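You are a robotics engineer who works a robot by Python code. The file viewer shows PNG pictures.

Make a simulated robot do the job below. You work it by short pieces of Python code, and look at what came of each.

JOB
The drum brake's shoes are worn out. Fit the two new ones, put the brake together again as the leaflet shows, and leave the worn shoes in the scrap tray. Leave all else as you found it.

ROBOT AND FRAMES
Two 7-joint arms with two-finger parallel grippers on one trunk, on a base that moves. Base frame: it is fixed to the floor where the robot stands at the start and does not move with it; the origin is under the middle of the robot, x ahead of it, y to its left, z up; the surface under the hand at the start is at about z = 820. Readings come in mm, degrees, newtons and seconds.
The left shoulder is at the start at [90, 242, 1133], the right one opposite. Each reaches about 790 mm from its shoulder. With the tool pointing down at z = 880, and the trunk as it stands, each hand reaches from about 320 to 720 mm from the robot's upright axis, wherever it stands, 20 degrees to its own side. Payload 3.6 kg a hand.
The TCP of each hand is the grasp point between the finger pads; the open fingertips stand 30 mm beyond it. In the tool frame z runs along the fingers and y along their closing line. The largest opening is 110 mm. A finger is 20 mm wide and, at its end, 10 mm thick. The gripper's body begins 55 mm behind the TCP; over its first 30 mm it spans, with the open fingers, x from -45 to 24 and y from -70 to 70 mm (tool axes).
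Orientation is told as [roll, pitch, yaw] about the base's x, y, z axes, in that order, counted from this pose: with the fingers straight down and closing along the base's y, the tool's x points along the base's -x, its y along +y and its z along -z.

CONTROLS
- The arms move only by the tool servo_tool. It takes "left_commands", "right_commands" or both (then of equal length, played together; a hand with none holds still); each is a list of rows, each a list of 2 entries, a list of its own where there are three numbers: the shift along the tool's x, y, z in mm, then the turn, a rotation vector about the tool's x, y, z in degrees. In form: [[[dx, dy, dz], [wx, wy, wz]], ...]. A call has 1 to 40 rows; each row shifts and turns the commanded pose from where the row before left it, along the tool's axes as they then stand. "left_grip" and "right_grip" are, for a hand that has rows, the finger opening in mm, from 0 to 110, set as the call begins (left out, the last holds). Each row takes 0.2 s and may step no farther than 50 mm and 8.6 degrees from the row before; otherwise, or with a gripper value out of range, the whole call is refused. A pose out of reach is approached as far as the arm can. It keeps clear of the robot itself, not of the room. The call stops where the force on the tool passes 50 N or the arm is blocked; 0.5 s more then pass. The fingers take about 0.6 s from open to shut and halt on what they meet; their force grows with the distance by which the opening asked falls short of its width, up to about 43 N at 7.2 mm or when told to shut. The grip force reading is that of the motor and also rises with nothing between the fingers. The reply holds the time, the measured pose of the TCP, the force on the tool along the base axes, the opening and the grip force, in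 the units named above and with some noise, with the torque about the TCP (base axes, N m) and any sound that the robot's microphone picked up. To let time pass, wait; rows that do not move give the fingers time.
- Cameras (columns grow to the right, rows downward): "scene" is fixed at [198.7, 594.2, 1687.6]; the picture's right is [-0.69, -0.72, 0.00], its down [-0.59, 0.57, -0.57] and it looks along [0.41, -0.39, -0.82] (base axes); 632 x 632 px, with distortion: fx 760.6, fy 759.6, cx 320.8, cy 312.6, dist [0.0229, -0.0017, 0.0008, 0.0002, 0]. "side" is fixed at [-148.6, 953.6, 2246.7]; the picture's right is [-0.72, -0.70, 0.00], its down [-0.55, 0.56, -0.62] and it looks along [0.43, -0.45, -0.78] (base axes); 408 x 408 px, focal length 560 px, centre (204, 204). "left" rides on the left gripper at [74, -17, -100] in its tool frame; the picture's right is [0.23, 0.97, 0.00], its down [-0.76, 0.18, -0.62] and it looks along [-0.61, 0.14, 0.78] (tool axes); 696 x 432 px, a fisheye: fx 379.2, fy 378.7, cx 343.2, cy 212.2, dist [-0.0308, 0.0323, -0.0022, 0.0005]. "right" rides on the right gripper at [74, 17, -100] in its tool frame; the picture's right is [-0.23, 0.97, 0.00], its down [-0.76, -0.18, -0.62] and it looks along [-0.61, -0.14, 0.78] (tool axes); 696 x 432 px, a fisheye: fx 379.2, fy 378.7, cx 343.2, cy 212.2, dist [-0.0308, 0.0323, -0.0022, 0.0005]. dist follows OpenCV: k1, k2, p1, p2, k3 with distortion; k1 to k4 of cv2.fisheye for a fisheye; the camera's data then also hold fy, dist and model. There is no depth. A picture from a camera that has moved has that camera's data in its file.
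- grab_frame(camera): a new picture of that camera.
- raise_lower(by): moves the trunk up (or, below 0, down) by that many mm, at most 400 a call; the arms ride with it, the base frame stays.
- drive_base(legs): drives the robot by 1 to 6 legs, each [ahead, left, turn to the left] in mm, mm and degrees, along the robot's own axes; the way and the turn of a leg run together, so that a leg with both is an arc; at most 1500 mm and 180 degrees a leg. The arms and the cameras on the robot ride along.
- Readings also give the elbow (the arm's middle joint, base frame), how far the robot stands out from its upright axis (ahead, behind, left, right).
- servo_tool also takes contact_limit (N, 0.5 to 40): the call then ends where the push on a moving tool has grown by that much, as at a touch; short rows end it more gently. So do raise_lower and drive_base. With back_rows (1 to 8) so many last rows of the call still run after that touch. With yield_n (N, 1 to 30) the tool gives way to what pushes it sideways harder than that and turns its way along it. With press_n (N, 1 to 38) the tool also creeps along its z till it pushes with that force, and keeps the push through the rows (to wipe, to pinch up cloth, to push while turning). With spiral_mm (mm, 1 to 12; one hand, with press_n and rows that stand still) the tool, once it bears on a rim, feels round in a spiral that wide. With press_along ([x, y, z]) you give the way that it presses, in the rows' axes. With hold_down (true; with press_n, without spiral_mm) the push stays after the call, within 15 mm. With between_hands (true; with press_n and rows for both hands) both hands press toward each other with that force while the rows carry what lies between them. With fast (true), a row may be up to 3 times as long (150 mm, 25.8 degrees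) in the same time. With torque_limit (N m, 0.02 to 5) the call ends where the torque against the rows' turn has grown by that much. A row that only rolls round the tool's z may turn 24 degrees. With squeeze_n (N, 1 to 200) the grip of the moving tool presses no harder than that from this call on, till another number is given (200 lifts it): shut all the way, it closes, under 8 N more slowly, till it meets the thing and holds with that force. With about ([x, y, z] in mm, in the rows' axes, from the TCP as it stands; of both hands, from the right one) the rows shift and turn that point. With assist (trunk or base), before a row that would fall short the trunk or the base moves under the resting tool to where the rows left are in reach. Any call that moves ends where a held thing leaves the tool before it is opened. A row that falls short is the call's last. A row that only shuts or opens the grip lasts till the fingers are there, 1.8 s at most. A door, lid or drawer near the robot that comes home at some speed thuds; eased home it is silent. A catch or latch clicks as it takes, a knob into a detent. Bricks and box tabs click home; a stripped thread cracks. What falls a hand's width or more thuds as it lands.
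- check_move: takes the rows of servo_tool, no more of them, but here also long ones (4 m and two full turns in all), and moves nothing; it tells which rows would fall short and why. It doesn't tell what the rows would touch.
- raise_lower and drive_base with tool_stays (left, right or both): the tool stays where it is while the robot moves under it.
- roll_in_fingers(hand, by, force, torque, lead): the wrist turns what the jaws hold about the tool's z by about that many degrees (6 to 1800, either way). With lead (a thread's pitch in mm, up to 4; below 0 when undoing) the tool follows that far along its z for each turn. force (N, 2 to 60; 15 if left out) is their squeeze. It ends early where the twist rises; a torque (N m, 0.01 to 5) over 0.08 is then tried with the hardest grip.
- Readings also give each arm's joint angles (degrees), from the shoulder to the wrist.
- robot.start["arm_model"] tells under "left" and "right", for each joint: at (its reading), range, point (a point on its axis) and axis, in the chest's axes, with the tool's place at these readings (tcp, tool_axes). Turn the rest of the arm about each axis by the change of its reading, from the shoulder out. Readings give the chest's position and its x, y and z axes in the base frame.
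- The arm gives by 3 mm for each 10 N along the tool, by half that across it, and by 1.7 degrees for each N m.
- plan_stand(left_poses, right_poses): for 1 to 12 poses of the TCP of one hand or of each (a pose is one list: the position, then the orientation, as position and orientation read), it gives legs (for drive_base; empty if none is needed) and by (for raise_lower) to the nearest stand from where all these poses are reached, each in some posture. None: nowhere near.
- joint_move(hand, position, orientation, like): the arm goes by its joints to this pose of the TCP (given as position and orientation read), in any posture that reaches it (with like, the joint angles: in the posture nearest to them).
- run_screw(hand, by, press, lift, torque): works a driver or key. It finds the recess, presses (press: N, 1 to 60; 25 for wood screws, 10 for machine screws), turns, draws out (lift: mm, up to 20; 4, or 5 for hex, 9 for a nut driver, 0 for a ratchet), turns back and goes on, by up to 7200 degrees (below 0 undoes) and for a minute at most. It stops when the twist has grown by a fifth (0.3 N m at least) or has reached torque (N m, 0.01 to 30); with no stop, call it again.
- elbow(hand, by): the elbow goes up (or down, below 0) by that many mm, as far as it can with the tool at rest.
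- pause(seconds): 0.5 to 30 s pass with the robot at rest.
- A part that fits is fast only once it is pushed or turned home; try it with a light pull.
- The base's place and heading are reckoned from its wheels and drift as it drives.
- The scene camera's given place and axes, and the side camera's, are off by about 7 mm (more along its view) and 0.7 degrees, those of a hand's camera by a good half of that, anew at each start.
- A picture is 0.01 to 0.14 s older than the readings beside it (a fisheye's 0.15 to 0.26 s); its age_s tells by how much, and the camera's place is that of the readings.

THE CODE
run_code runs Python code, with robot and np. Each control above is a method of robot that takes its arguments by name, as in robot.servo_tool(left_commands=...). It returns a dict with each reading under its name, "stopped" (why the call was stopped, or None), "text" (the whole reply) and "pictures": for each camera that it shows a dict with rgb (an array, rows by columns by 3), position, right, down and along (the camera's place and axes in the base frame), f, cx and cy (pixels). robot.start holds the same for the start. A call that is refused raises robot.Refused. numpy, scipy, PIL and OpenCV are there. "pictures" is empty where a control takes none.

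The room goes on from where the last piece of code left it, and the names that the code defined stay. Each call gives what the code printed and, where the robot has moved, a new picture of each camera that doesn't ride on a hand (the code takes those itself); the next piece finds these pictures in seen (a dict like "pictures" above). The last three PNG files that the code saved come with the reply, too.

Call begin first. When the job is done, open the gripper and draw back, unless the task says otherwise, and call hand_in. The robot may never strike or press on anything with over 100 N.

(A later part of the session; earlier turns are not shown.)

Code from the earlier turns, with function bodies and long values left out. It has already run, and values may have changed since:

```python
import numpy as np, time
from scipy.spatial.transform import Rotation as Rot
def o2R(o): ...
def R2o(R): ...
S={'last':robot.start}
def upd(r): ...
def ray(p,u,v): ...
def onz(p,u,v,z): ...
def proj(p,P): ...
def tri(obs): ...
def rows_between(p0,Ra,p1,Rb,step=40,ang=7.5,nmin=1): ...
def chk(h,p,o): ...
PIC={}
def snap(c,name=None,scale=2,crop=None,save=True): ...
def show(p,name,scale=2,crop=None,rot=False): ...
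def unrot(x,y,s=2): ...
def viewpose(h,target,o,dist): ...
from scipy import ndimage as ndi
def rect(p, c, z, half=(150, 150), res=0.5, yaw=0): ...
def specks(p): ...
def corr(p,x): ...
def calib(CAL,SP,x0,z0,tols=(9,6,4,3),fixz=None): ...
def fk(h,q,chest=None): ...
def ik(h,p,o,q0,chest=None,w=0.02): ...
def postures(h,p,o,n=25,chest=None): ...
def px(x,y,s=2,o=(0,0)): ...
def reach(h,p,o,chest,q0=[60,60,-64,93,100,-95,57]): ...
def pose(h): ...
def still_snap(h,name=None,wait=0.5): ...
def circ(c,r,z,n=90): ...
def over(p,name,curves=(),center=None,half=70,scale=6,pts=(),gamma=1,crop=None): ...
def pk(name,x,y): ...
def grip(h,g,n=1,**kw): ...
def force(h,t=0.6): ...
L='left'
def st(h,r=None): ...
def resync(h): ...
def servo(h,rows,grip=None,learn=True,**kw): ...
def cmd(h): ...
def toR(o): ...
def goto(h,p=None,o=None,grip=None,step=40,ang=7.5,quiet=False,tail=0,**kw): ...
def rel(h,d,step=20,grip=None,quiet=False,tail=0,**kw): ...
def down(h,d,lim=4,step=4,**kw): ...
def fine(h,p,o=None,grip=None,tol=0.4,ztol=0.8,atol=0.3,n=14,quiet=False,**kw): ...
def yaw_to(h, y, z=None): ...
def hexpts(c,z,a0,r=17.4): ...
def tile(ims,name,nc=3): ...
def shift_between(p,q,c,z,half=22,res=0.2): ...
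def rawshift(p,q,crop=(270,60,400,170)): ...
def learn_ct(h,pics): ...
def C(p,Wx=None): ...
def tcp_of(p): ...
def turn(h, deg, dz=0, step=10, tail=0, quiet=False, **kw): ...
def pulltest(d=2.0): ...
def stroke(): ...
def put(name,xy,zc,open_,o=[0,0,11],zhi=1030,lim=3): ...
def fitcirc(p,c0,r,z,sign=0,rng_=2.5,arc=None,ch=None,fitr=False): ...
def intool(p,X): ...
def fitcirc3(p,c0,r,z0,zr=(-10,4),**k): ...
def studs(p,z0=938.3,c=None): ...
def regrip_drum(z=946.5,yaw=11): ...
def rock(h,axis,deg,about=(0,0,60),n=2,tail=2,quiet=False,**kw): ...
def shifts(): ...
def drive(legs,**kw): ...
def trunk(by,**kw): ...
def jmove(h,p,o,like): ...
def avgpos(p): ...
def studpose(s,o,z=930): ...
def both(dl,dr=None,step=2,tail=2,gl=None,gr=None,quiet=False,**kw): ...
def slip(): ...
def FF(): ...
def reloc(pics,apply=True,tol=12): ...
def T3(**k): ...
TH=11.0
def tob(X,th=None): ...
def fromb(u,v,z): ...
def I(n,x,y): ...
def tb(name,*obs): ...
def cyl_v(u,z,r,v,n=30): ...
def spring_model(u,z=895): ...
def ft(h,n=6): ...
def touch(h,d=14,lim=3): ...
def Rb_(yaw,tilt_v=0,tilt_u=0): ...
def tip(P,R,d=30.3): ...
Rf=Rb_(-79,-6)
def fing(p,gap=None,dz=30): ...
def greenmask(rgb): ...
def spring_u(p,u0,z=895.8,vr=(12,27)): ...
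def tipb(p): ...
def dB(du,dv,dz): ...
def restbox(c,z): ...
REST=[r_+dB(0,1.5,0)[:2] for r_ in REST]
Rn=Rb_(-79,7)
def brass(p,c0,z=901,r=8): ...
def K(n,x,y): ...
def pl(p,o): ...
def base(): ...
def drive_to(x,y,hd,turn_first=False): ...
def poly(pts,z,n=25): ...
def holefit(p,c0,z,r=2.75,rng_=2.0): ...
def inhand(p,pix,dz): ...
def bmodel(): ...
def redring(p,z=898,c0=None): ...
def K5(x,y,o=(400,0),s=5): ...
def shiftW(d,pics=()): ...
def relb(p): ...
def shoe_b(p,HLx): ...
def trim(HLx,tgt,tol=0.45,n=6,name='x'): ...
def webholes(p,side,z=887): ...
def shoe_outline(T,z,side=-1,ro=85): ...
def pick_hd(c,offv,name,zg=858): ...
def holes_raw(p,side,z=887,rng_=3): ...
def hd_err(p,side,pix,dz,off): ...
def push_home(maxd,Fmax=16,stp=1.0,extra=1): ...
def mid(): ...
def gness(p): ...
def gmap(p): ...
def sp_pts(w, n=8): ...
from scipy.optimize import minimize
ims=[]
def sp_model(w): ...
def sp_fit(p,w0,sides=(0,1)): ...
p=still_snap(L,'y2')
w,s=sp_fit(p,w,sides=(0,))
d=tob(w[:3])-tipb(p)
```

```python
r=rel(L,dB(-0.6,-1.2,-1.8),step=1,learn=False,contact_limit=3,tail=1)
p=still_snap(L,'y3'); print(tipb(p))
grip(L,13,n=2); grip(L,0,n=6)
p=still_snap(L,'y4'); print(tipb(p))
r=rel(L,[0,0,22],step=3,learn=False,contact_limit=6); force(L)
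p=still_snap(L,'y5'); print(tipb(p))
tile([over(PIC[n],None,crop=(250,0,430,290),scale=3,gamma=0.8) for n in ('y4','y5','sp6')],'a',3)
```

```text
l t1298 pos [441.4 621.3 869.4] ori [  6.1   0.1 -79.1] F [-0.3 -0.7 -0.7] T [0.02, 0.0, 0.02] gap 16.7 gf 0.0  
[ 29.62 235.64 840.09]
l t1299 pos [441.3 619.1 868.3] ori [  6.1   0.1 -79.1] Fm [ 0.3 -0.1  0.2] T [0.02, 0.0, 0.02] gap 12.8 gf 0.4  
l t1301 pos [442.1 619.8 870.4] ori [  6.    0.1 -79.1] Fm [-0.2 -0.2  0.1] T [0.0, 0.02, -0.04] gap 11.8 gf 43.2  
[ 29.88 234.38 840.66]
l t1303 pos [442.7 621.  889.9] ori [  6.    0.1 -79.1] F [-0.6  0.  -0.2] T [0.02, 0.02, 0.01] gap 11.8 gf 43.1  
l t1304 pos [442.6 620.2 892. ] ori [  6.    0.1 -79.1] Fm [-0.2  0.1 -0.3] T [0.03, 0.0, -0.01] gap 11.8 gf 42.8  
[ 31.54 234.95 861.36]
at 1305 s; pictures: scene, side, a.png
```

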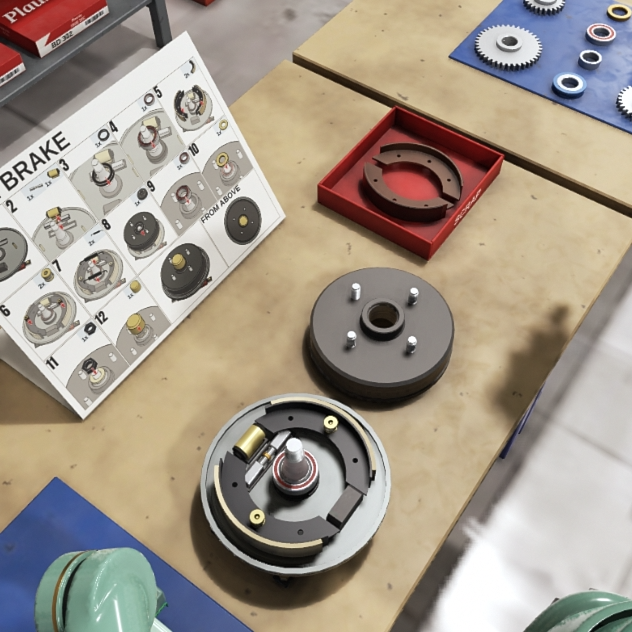

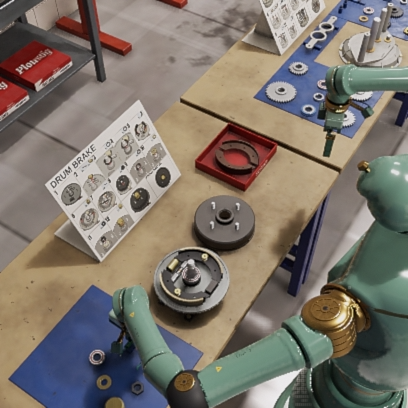

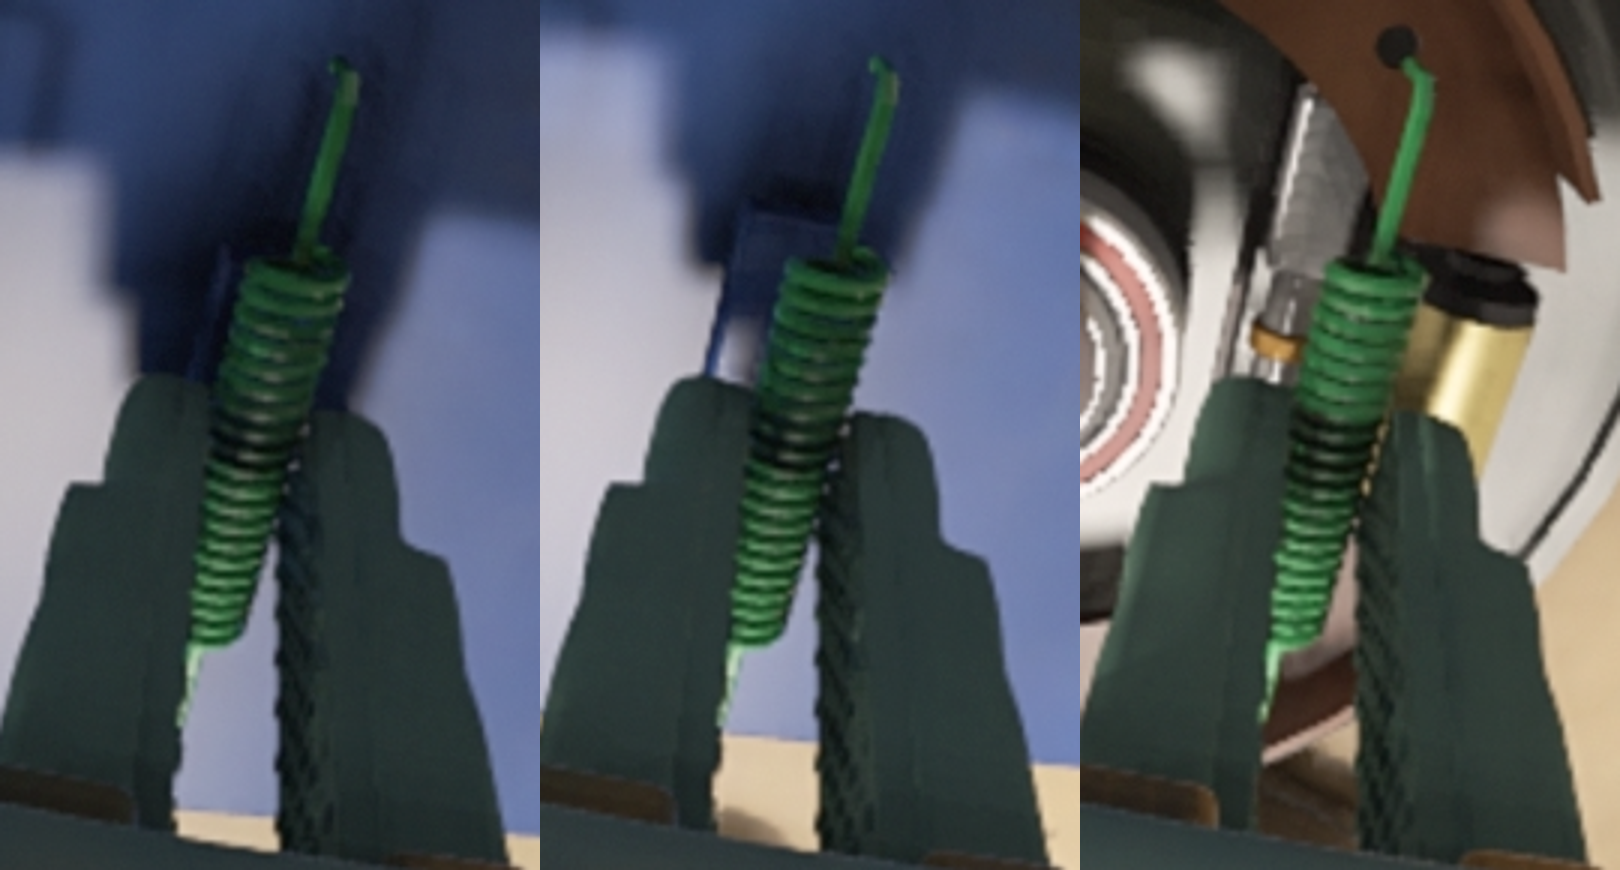

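```python
p0=cmd(L)[0]; goto(L,[p0[0],p0[1],1015],quiet=True,tail=1)
Rf2=Rot.from_euler('z',-0.9,degrees=True).as_matrix()@Rf
goto(L,tip(fromb(44.6,0,985),Rf2),Rf2,step=25,quiet=True,tail=1)
goto(L,tip(fromb(37,0,940),Rf2),step=15,tail=1)
p=still_snap(L,'y6'); show(p,'a')
print(holes_raw(p,1),holes_raw(p,-1),tipb(p))
```

```text
l t1310 pos [493.7 393.6 971.1] ori [  6.2   0.1 -80.1] F [-0.3  0.   0. ] T [0.01, -0.03, 0.03] gap 11.8 gf 43.2  
[[ 44.95  51.41   2.87]
 [-48.93  50.68   0.41]] [[ 43.89 -51.27   1.75]
 [-47.9  -50.3    6.62]] [ 37.18   1.87 941.02]
at 1310 s; pictures: scene, side, a.png
```

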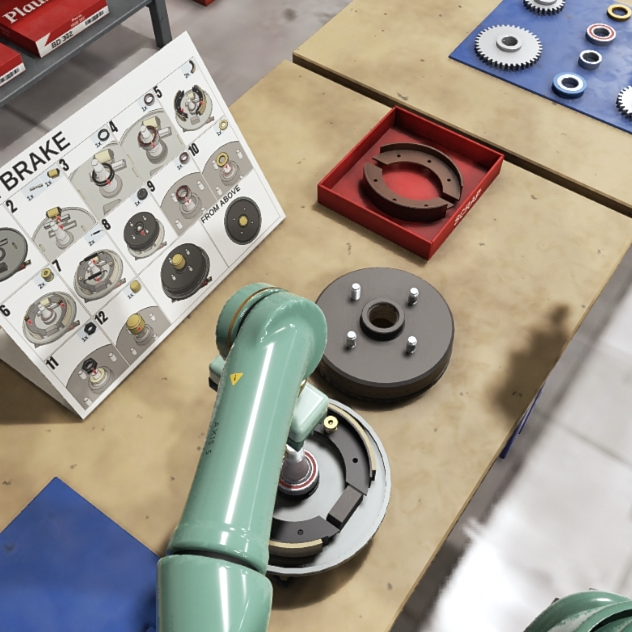

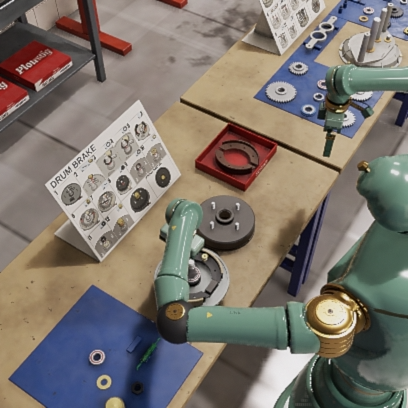

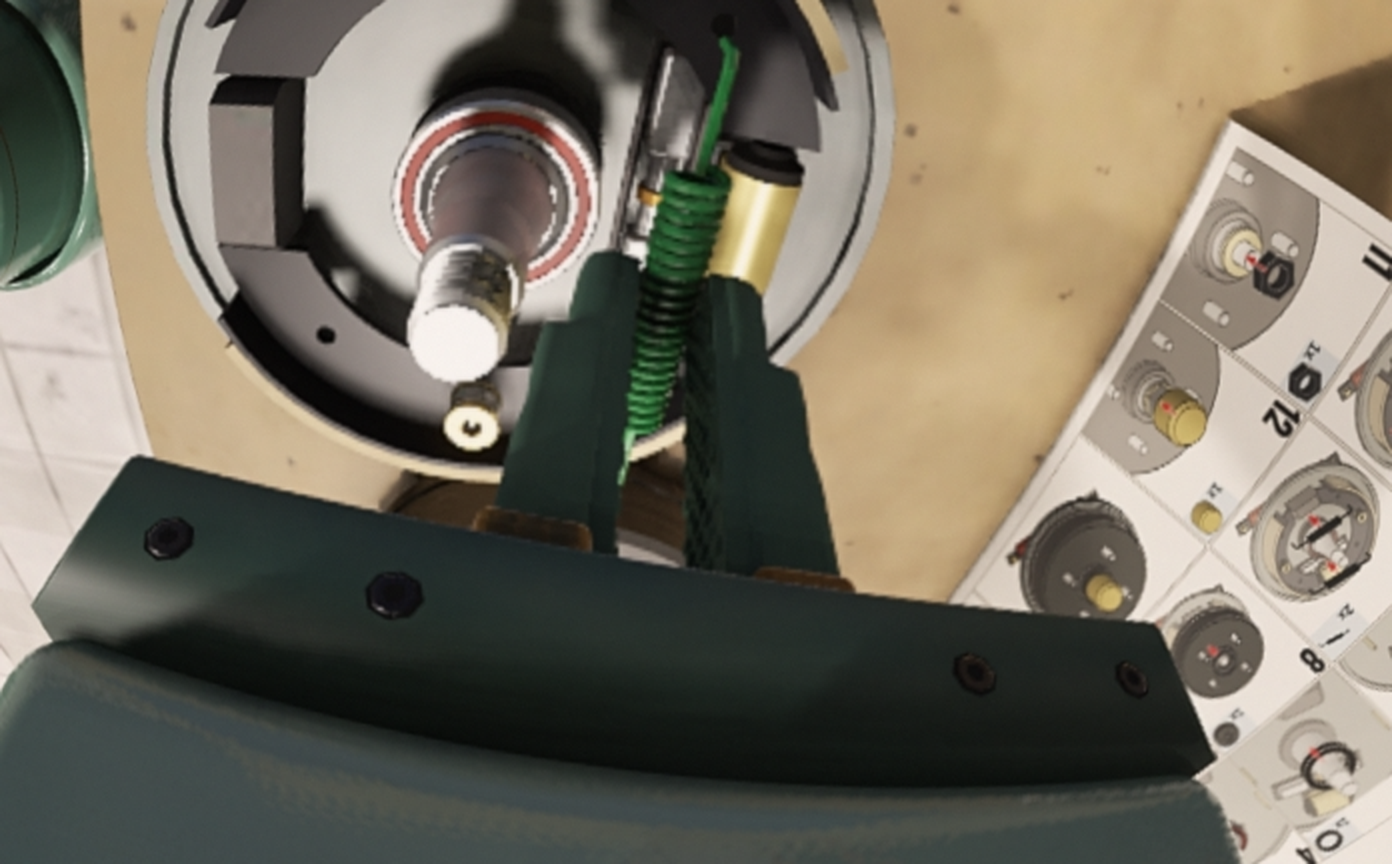

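```python
def sp_inhand(p,dz):
    t=tcp_of(p)+30.3*p['R'][:,2]; yaw=R2o(p['R'])[2]+79
    w,s=sp_fit(p,np.r_[t+[0,0,dz],yaw,0,0]); return w,s,tob(w[:3])-tob(t),w[3]-yaw
for n in ('y5','y6','sp4','sp6'): print(n,sp_inhand(PIC[n],1.2))
goto(L,tip(fromb(44.5,0,935),Rf2),step=10,quiet=True)
goto(L,tip(fromb(44.5,0,910),Rf2),step=6,tail=1,contact_limit=3)
p=still_snap(L,'y7'); w,s,_,_=sp_inhand(p,1.2); m=sp_model(w)[0]
h=holes_raw(p,1); print(h,tob(m[0][-1]),tob(m[1][-1]),tipb(p),relb(p))
tile([over(p,None,m,crop=(250,0,430,290),scale=4,gamma=0.6),over(p,None,[m[0],circ(fromb(*h[0,:2],0)[:2],3,887,20)],crop=(330,0,390,60),scale=12,gamma=0.5).resize((720,720)).crop((0,0,720,1160))],'a',2)
```

```text
y5 (array([445.4 , 622.92, 862.56,  -0.8 ,   0.  ,   0.  ]), np.float64(0.6104963450855463), array([-0.51,  1.45,  1.2 ]), np.float64(-0.7098395274028567))
y6 (array([496.24, 395.8 , 942.22,  -0.41,   0.  ,   0.  ]), np.float64(0.6729172238426463), array([0.41, 1.88, 1.2 ]), np.float64(0.5785794110083342))
sp4 (array([503.72, 395.18, 895.94,  -0.55,   0.  ,   0.  ]), np.float64(0.669886775851467), array([-0.42,  1.27,  1.2 ]), np.float64(-0.4821826050672575))
sp6 (array([505.02, 394.86, 914.13,   0.12,   0.  ,   0.  ]), np.float64(0.6846065166675807), array([-0.11,  1.34,  1.2 ]), np.float64(0.18817520728385223))
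l t1312 pos [501.  392.1 940.5] ori [  6.2   0.1 -80.1] F [-0.1 -0.8  0.1] T [0.03, -0.02, 0.02] gap 11.8 gf 42.9  
[[ 43.8   49.48   2.38]
 [-44.07  48.98   0.38]] [ 44.68  51.   896.57] [ 43.89 -49.99 896.57] [ 43.97  -1.06 911.37] (array([ 42.47,   0.03, 941.5 ]), array([-1.77, -1.08,  0.  ]), 42)
at 1313 s; pictures: scene, side, a.png
```

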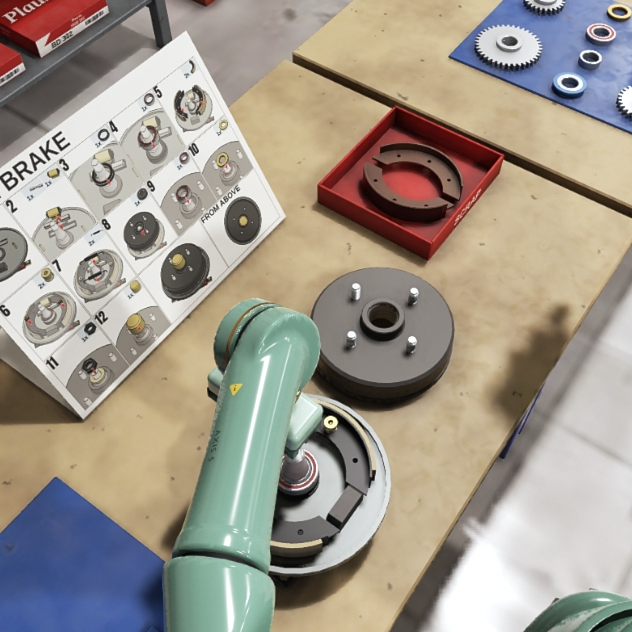

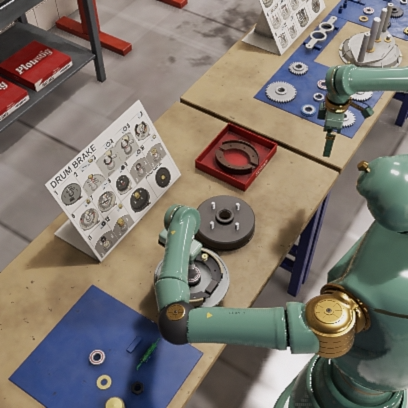

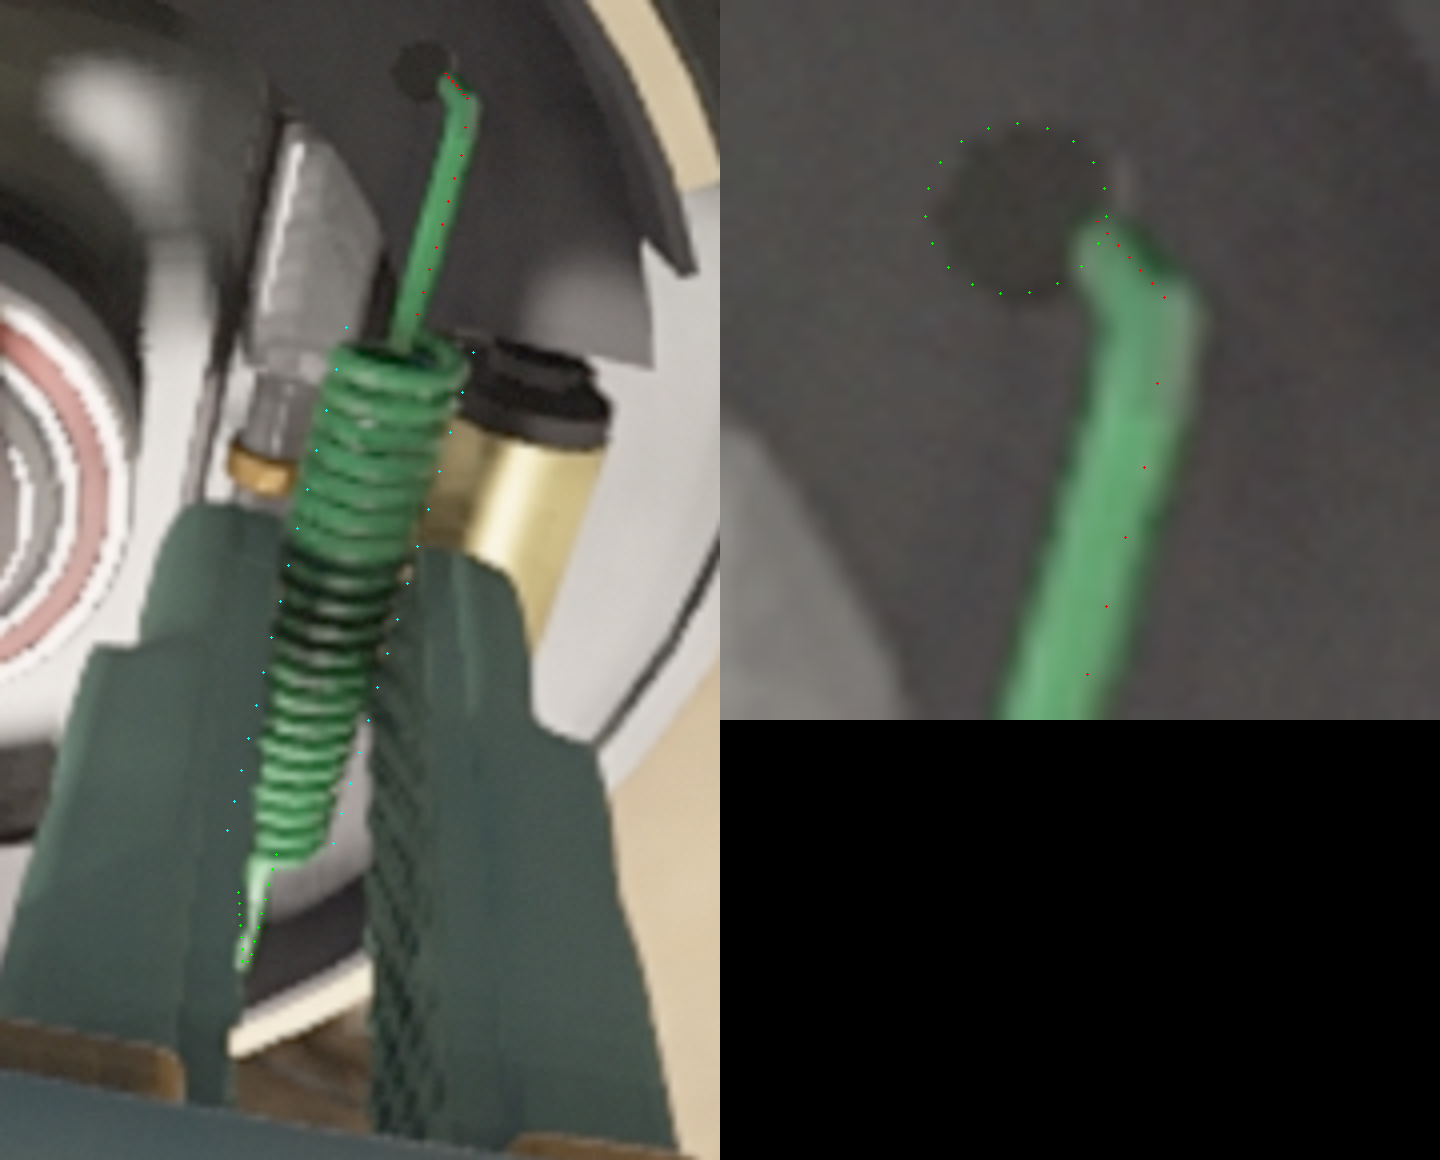

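```python
def hook_err(p,pix,dz,far=True):
    h=holes_raw(p,1)[0 if far else 1]; t=tipb(p); k=tob(onz(C(p),*pix,t[2]+dz-16))
    print('hole',h,'hook',k,'err',h[:2]-k[:2],'tip',t); return h[:2]-k[:2]
pixF=(361.5,20.4)
e=hook_err(p,pixF,1.2)
rel(L,dB(*(0.8*e),-6),step=2,learn=False,quiet=True,tail=1,contact_limit=3)
p=still_snap(L,'y8'); e=hook_err(p,pixF,1.2)
if np.linalg.norm(e)>0.7: rel(L,dB(*(0.7*e),0),learn=False,quiet=True,tail=1)
r=down(L,6,2.5,1.5,learn=False); force(L)
p=still_snap(L,'y9'); print(tipb(p))
tile([over(PIC[n],None,crop=(250,0,430,290),scale=3,gamma=0.6) for n in ('y8','y9','sp5')],'a',3)
```

```text
hole [43.8  49.48  2.38] hook [ 45.09  50.13 896.57] err [-1.29 -0.65] tip [ 43.97  -1.06 911.37]
hole [45.01 51.38  1.64] hook [ 44.75  50.61 889.67] err [0.26 0.77] tip [ 43.47  -1.   904.47]
l t1316 pos [501.1 392.7 929.2] ori [  6.2   0.1 -80. ] F [-0.  -0.3 -0.3] T [0.02, 0.01, 0.02] gap 11.8 gf 42.9  
l t1317 pos [501.2 392.8 929.2] ori [  6.2   0.1 -80. ] Fm [-0.3  0.2 -0.3] T [0.0, -0.01, 0.03] gap 11.8 gf 42.6  
[ 44.48   0.11 899.47]
at 1317 s; pictures: scene, side, a.png
```

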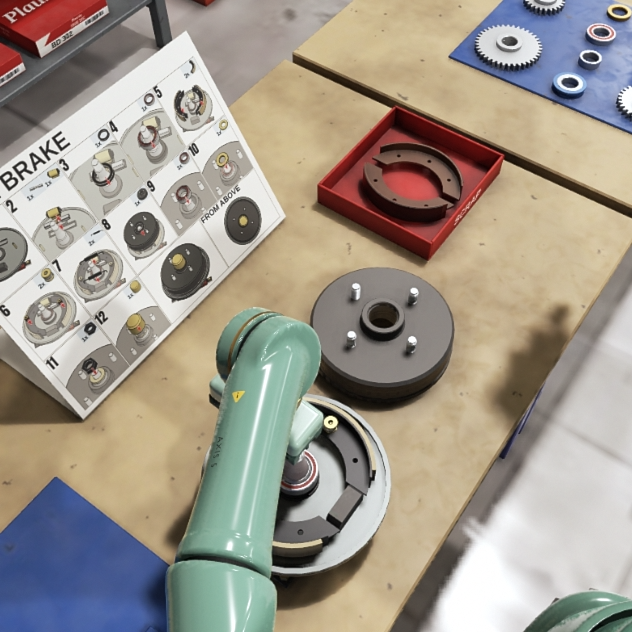

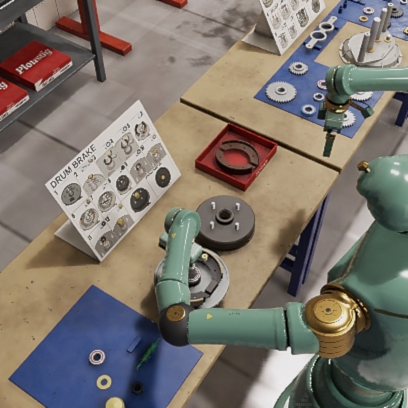

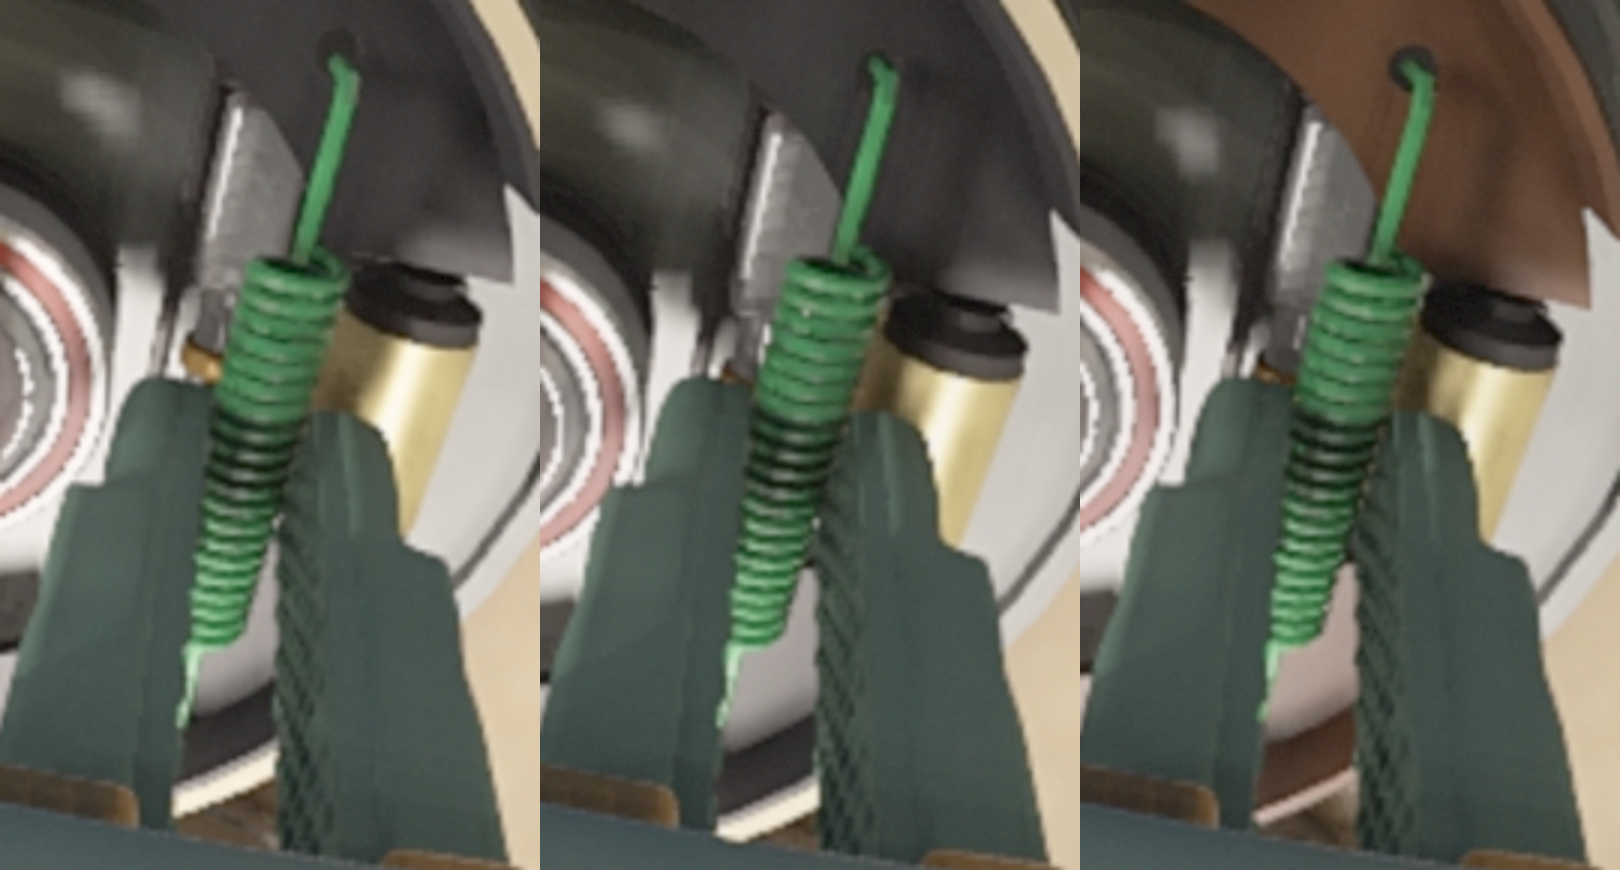

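```python
h_=push_home(10,Fmax=14,stp=0.8,extra=0)
p=still_snap(L,'y10'); print(h_,tipb(p))
tile([over(PIC[n],None,crop=(250,0,430,290),scale=3,gamma=0.6) for n in ('y10','sp4')],'a',2)
```

```text
l t1318 pos [497.8 392.5 927.6] ori [  6.2   0.1 -80. ] Fm [ 0.2 -0.1 -0.3] T [0.01, 0.01, -0.03] gap 11.8 gf 43.3  
l t1319 pos [500.1 391.9 926.8] ori [  6.2   0.1 -80. ] Fm [-0.1 -0.3 -0.4] T [0.0, 0.0, 0.0] gap 11.8 gf 43.2  
l t1319 pos [499.3 392.3 925.6] ori [  6.2   0.1 -80. ] Fm [ 0.2  0.3 -0.6] T [-0.01, 0.02, -0.01] gap 11.8 gf 42.4  
l t1320 pos [501.  392.  923.9] ori [  6.2   0.1 -80. ] Fm [ 0.2 -0.1 -0.4] T [-0.01, -0.02, 0.02] gap 11.8 gf 43.5  
l t1321 pos [501.1 391.6 922.6] ori [  6.2   0.2 -80. ] Fm [2.7 0.5 0.3] T [0.0, 0.07, 0.01] gap 11.8 gf 42.7  {'heard': 'snap'}
snap [ 44.81  -1.52 893.59]
at 1321 s; pictures: scene, side, a.png
```

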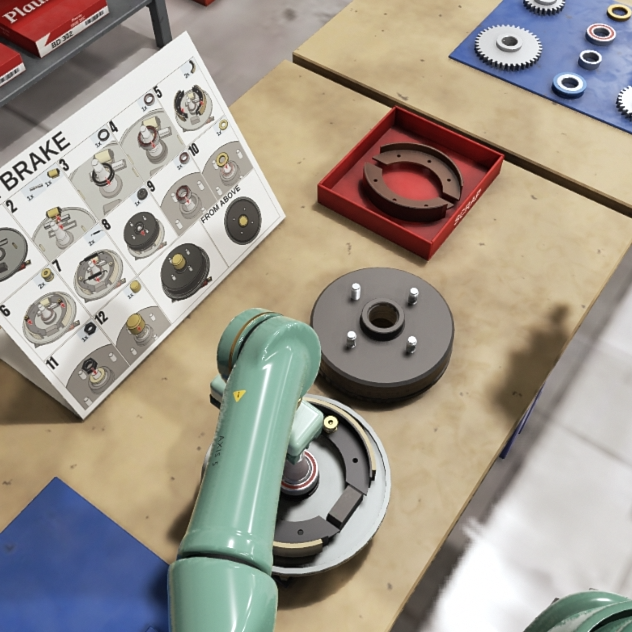

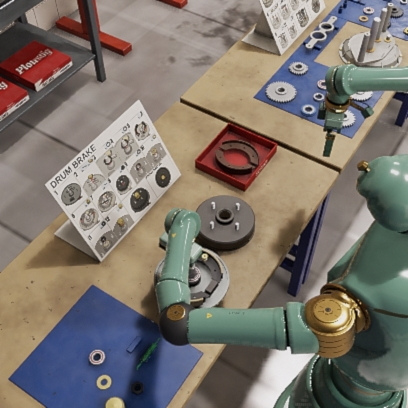

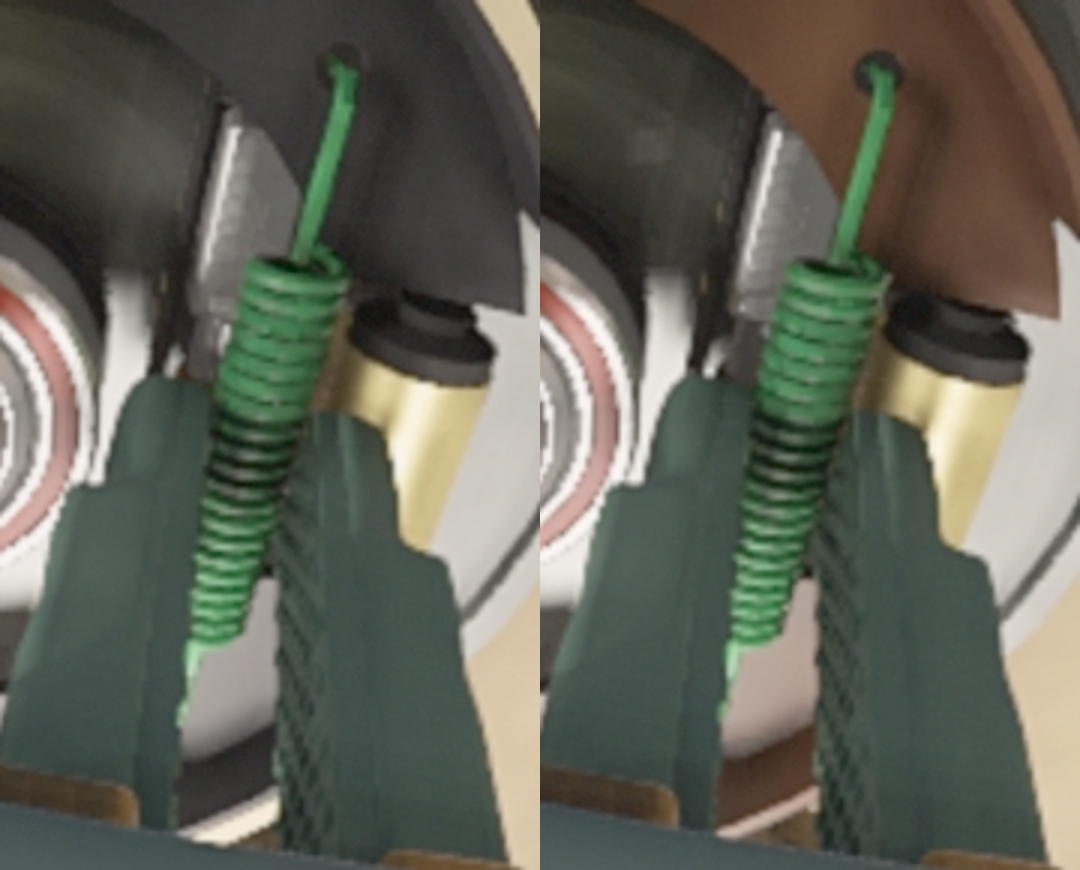

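```python
grip(L,15.5,n=3); resync(L); r=rel(L,[0,0,22],step=3,contact_limit=4,quiet=True); p=still_snap(L,'y11')
over(p,'b',crop=(250,0,430,290),scale=3,gamma=0.6)
p0=cmd(L)[0]; goto(L,[p0[0],p0[1],1015],quiet=True,tail=1)
goto(L,tip([*REST[0],985],Rn),Rn,grip=24,step=25,quiet=True,tail=1)
goto(L,tip([*REST[0],862],Rn),step=20,tail=1)
p=still_snap(L,'z0'); w,s=sp_fit(p,np.r_[REST[0],841.5,0,0,0]); print(w,s,tob(w[:3])-tipb(p))
over(p,'a',sp_model(w)[0],crop=(250,0,430,290),scale=4,gamma=0.8)
```

```text
l t1322 pos [500.9 392.2 925.7] ori [  6.3   0.2 -79.9] Fm [2.4 0.9 3.1] T [0.05, -0.14, 0.02] gap 15.6 gf 0.8  
l t1330 pos [400.4 612.6 890.4] ori [ -7.3  -0.3 -79.1] F [ 0.6  0.7 -0.2] T [0.0, 0.01, 0.0] gap 24.7 gf 0.1  
[395.34 612.84 841.5    0.27   0.     0.  ] 0.5664350968064849 [ -1.28   1.29 -20.17]
at 1331 s; pictures: scene, side, b.png, a.png
```

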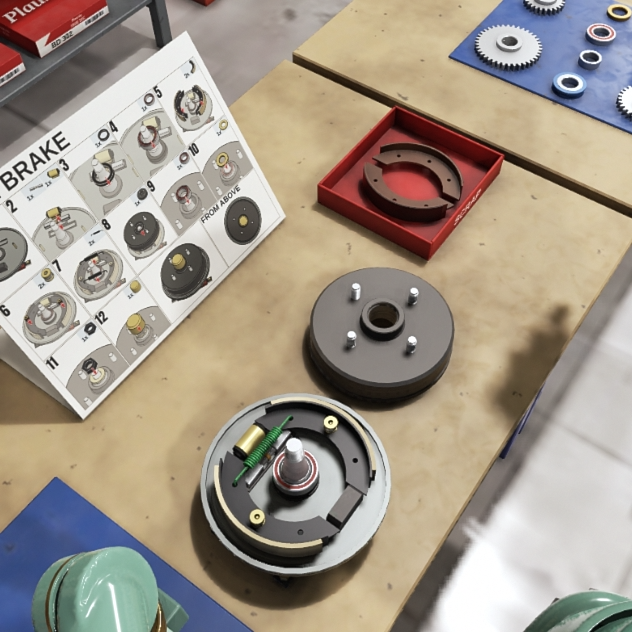

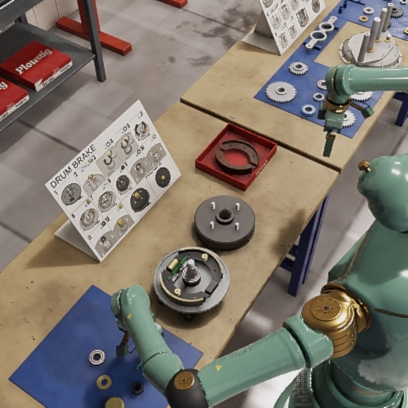

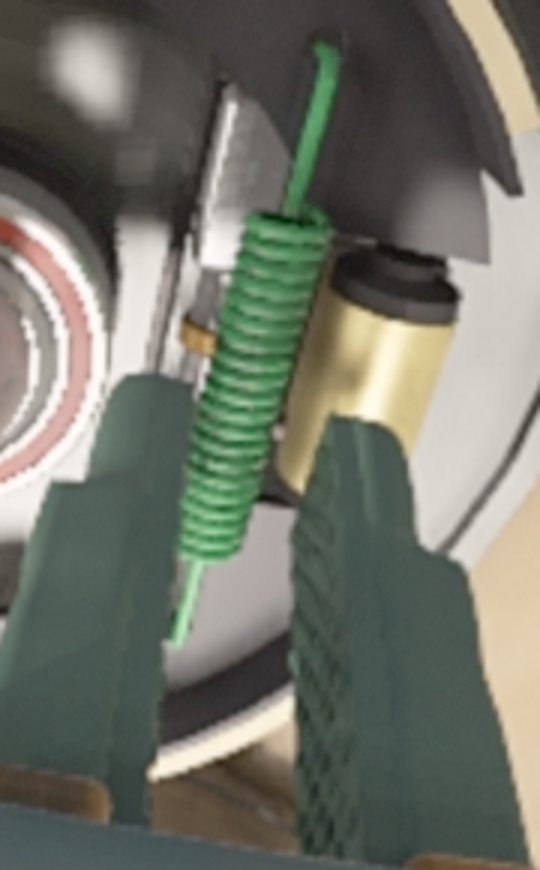

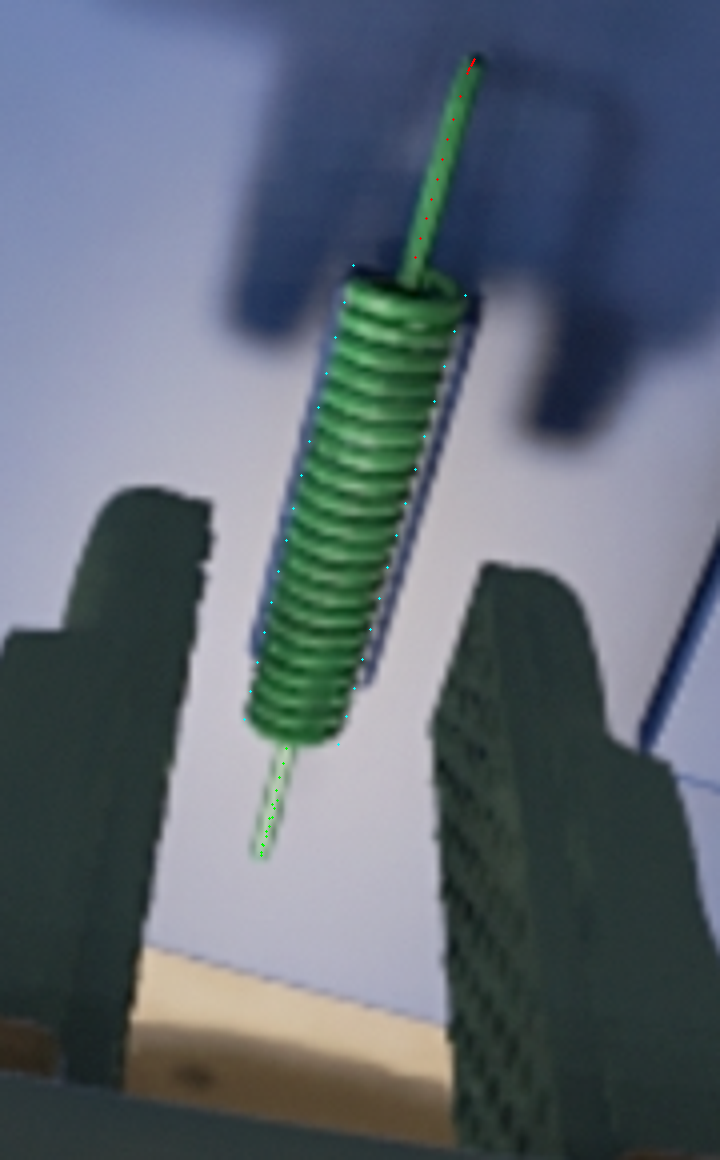

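```python
d=tob(w[:3])-tipb(p)
rel(L,dB(0.8*d[0],0.5*(d[1]-0.8),-10),step=5,grip=17,learn=False,quiet=True,tail=1)
p=still_snap(L,'z1'); w,s=sp_fit(p,w); d=tob(w[:3])-tipb(p); print(w,s,d)
assert s>0.4
rel(L,dB(0.7*d[0],0.6*(d[1]-0.8),0),learn=False,quiet=True)
r=down(L,-d[2]+2.0,3,2,learn=False); force(L)
p=still_snap(L,'z2'); w,s=sp_fit(p,w); d=tob(w[:3])-tipb(p); print(w,s,d)
tile([over(p,None,sp_model(w)[0],crop=(250,0,430,290),scale=4,gamma=0.8),over(PIC['sp7'],None,crop=(250,0,430,290),scale=4,gamma=0.8)],'a',2)
```

```text
[395.21 612.43 841.5    0.2    0.     0.  ] 0.5662649208269804 [ -0.83   0.42 -10.47]
l t1335 pos [399.8 613.4 867.5] ori [ -7.4  -0.4 -79.1] F [-0.4  0.  -0.6] T [-0.01, 0.01, 0.01] gap 17.6 gf 0.1  
l t1336 pos [399.8 613.3 867.6] ori [ -7.2  -0.2 -79.1] Fm [ 0.2 -0.2  0.2] T [0.0, 0.01, -0.02] gap 17.6 gf 0.1  
[394.66 612.33 841.5    0.28   0.     0.  ] 0.5675127669511265 [-1.04 -0.07  2.85]
at 1336 s; pictures: scene, side, a.png
```

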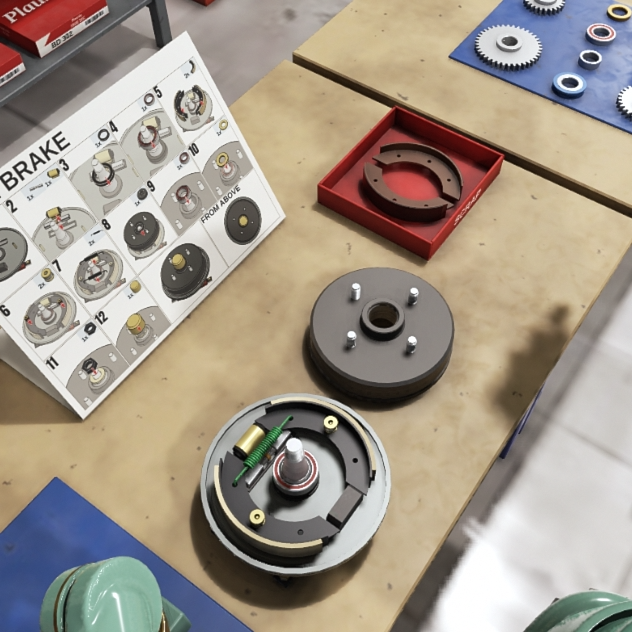

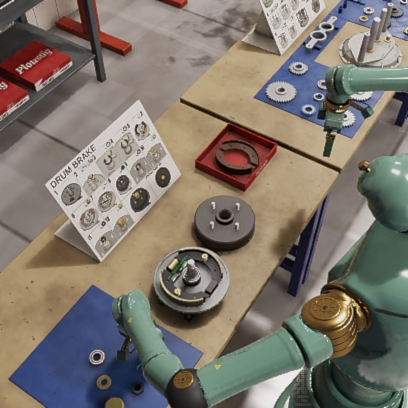

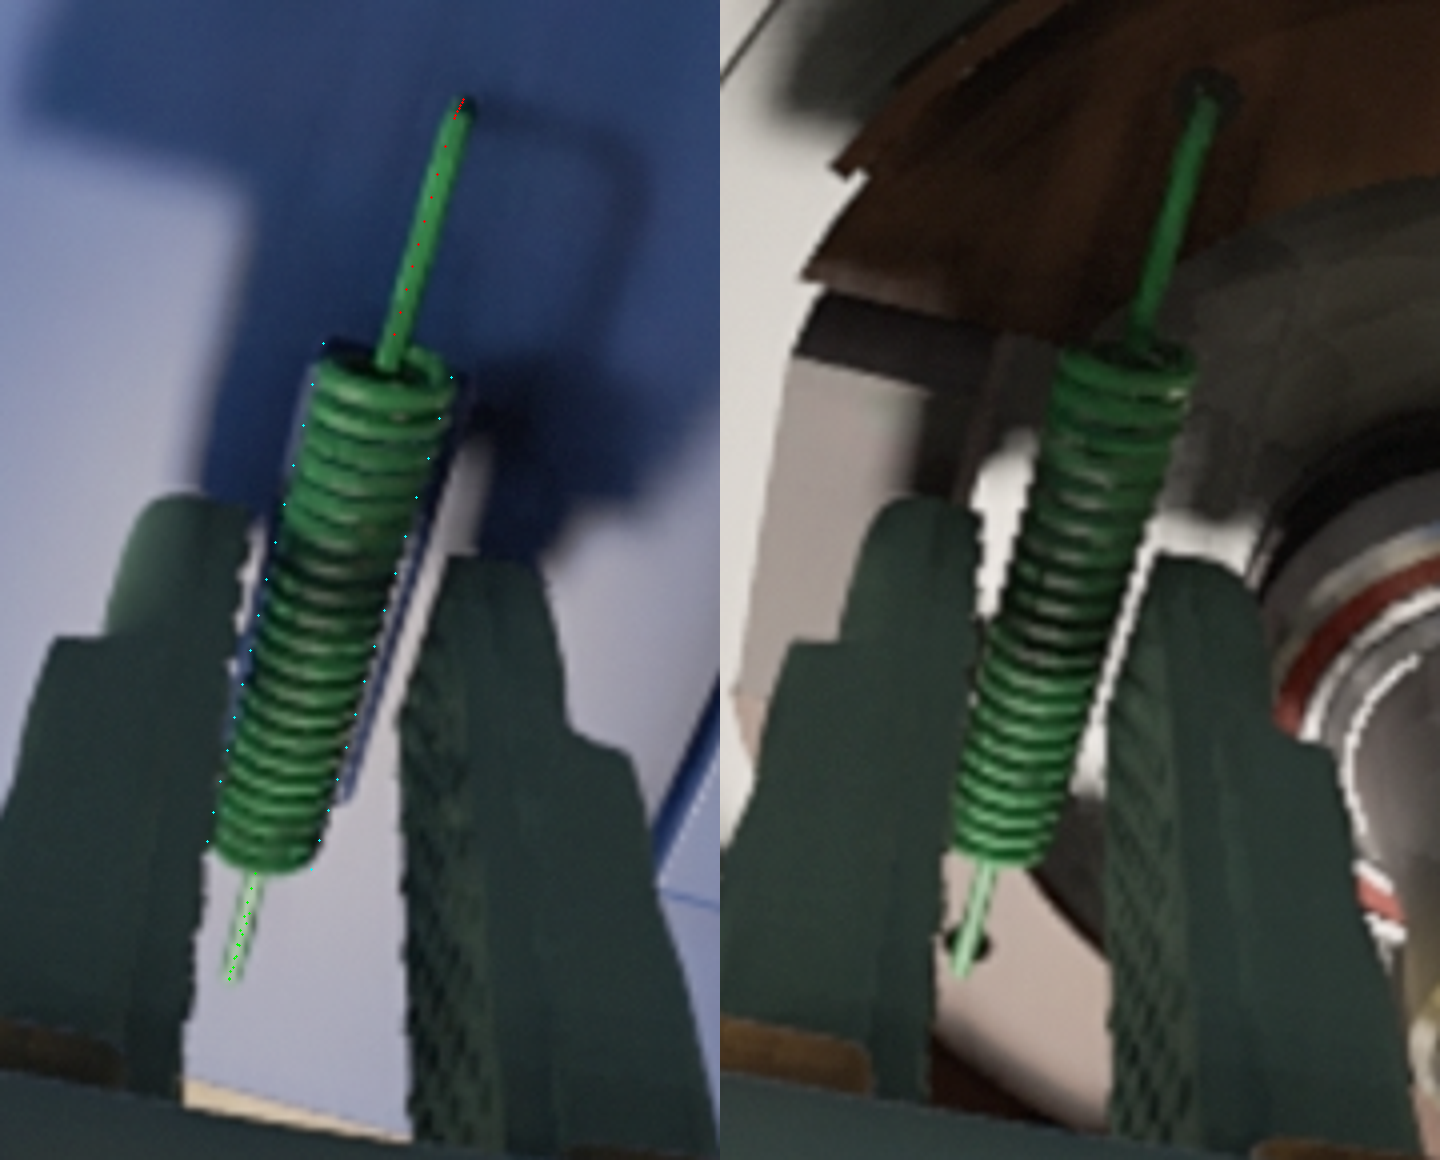

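```python
r=rel(L,dB(-1.0,-0.5,0.6),step=1,learn=False,contact_limit=3,tail=1,quiet=True)
grip(L,13,n=2); grip(L,0,n=6)
p=still_snap(L,'z3'); dzN=841.5-tipb(p)[2]; print(tipb(p),dzN)
r=rel(L,[0,0,22],step=3,learn=False,contact_limit=6); force(L)
p=still_snap(L,'z4'); print(sp_inhand(p,dzN))
assert S['last']['left_finger_gap']>9
p0=cmd(L)[0]; goto(L,[p0[0],p0[1],1015],quiet=True,tail=1)
Rn2=Rot.from_euler('z',-0.9,degrees=True).as_matrix()@Rn
goto(L,tip(fromb(-46.6,0,985),Rn2),Rn2,step=25,quiet=True,tail=1)
goto(L,tip(fromb(-46.6,0,935),Rn2),step=15,quiet=True,tail=1)
goto(L,tip(fromb(-46.6,0,909),Rn2),step=6,tail=1,contact_limit=3)
p=still_snap(L,'z5'); w,s,_,_=sp_inhand(p,dzN); m=sp_model(w)[0]
h=holes_raw(p,1); print(h,holes_raw(p,-1),tob(m[0][-1]),tob(m[1][-1]),tipb(p),w)
tile([over(PIC['z4'],None,crop=(250,0,430,290),scale=4,gamma=0.7),over(p,None,m,crop=(250,0,430,290),scale=4,gamma=0.5)],'a',2)
```

```text
l t1338 pos [397.9 612.9 870.3] ori [ -7.2  -0.3 -79.2] Fm [-0.3 -0.3 -0.2] T [0.04, 0.0, 0.0] gap 13.7 gf 0.0  
l t1339 pos [397.9 612.3 870.7] ori [ -7.4  -0.3 -79.2] Fm [-0.1  0.1  0.2] T [0.02, 0.0, 0.04] gap 11.5 gf 42.4  
[-21.01 234.74 840.77] 0.7311196770654078
l t1342 pos [397.1 613.2 890.8] ori [ -7.4  -0.3 -79.2] F [ 0.   0.3 -0.5] T [-0.02, -0.01, -0.05] gap 11.5 gf 42.6  
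l t1342 pos [397.5 613.3 891.3] ori [ -7.4  -0.3 -79.2] Fm [ 0.1 -0.1 -0.2] T [-0.03, 0.01, 0.0] gap 11.5 gf 43.4  
(array([393.37, 612.96, 862.2 ,   0.12,   0.  ,   0.  ]), np.float64(0.6096400922238754), array([-0.75,  1.  ,  0.73]), np.float64(0.31612591114545563))
l t1350 pos [417.6 377.2 938.8] ori [ -7.1   0.1 -79.9] F [-0.8 -0.7 -0.7] T [0.0, 0.01, 0.02] gap 11.5 gf 42.3  
[[ 45.64  50.36   4.5 ]
 [-49.53  49.48   0.71]] [[ 45.36 -45.87   2.94]
 [-44.49 -51.46   2.93]] [-46.78  52.4  893.68] [-47.75 -48.6  893.68] [-46.61   0.87 908.95] [413.29 377.8  909.68  -0.55   0.     0.  ]
at 1350 s; pictures: scene, side, a.png
```

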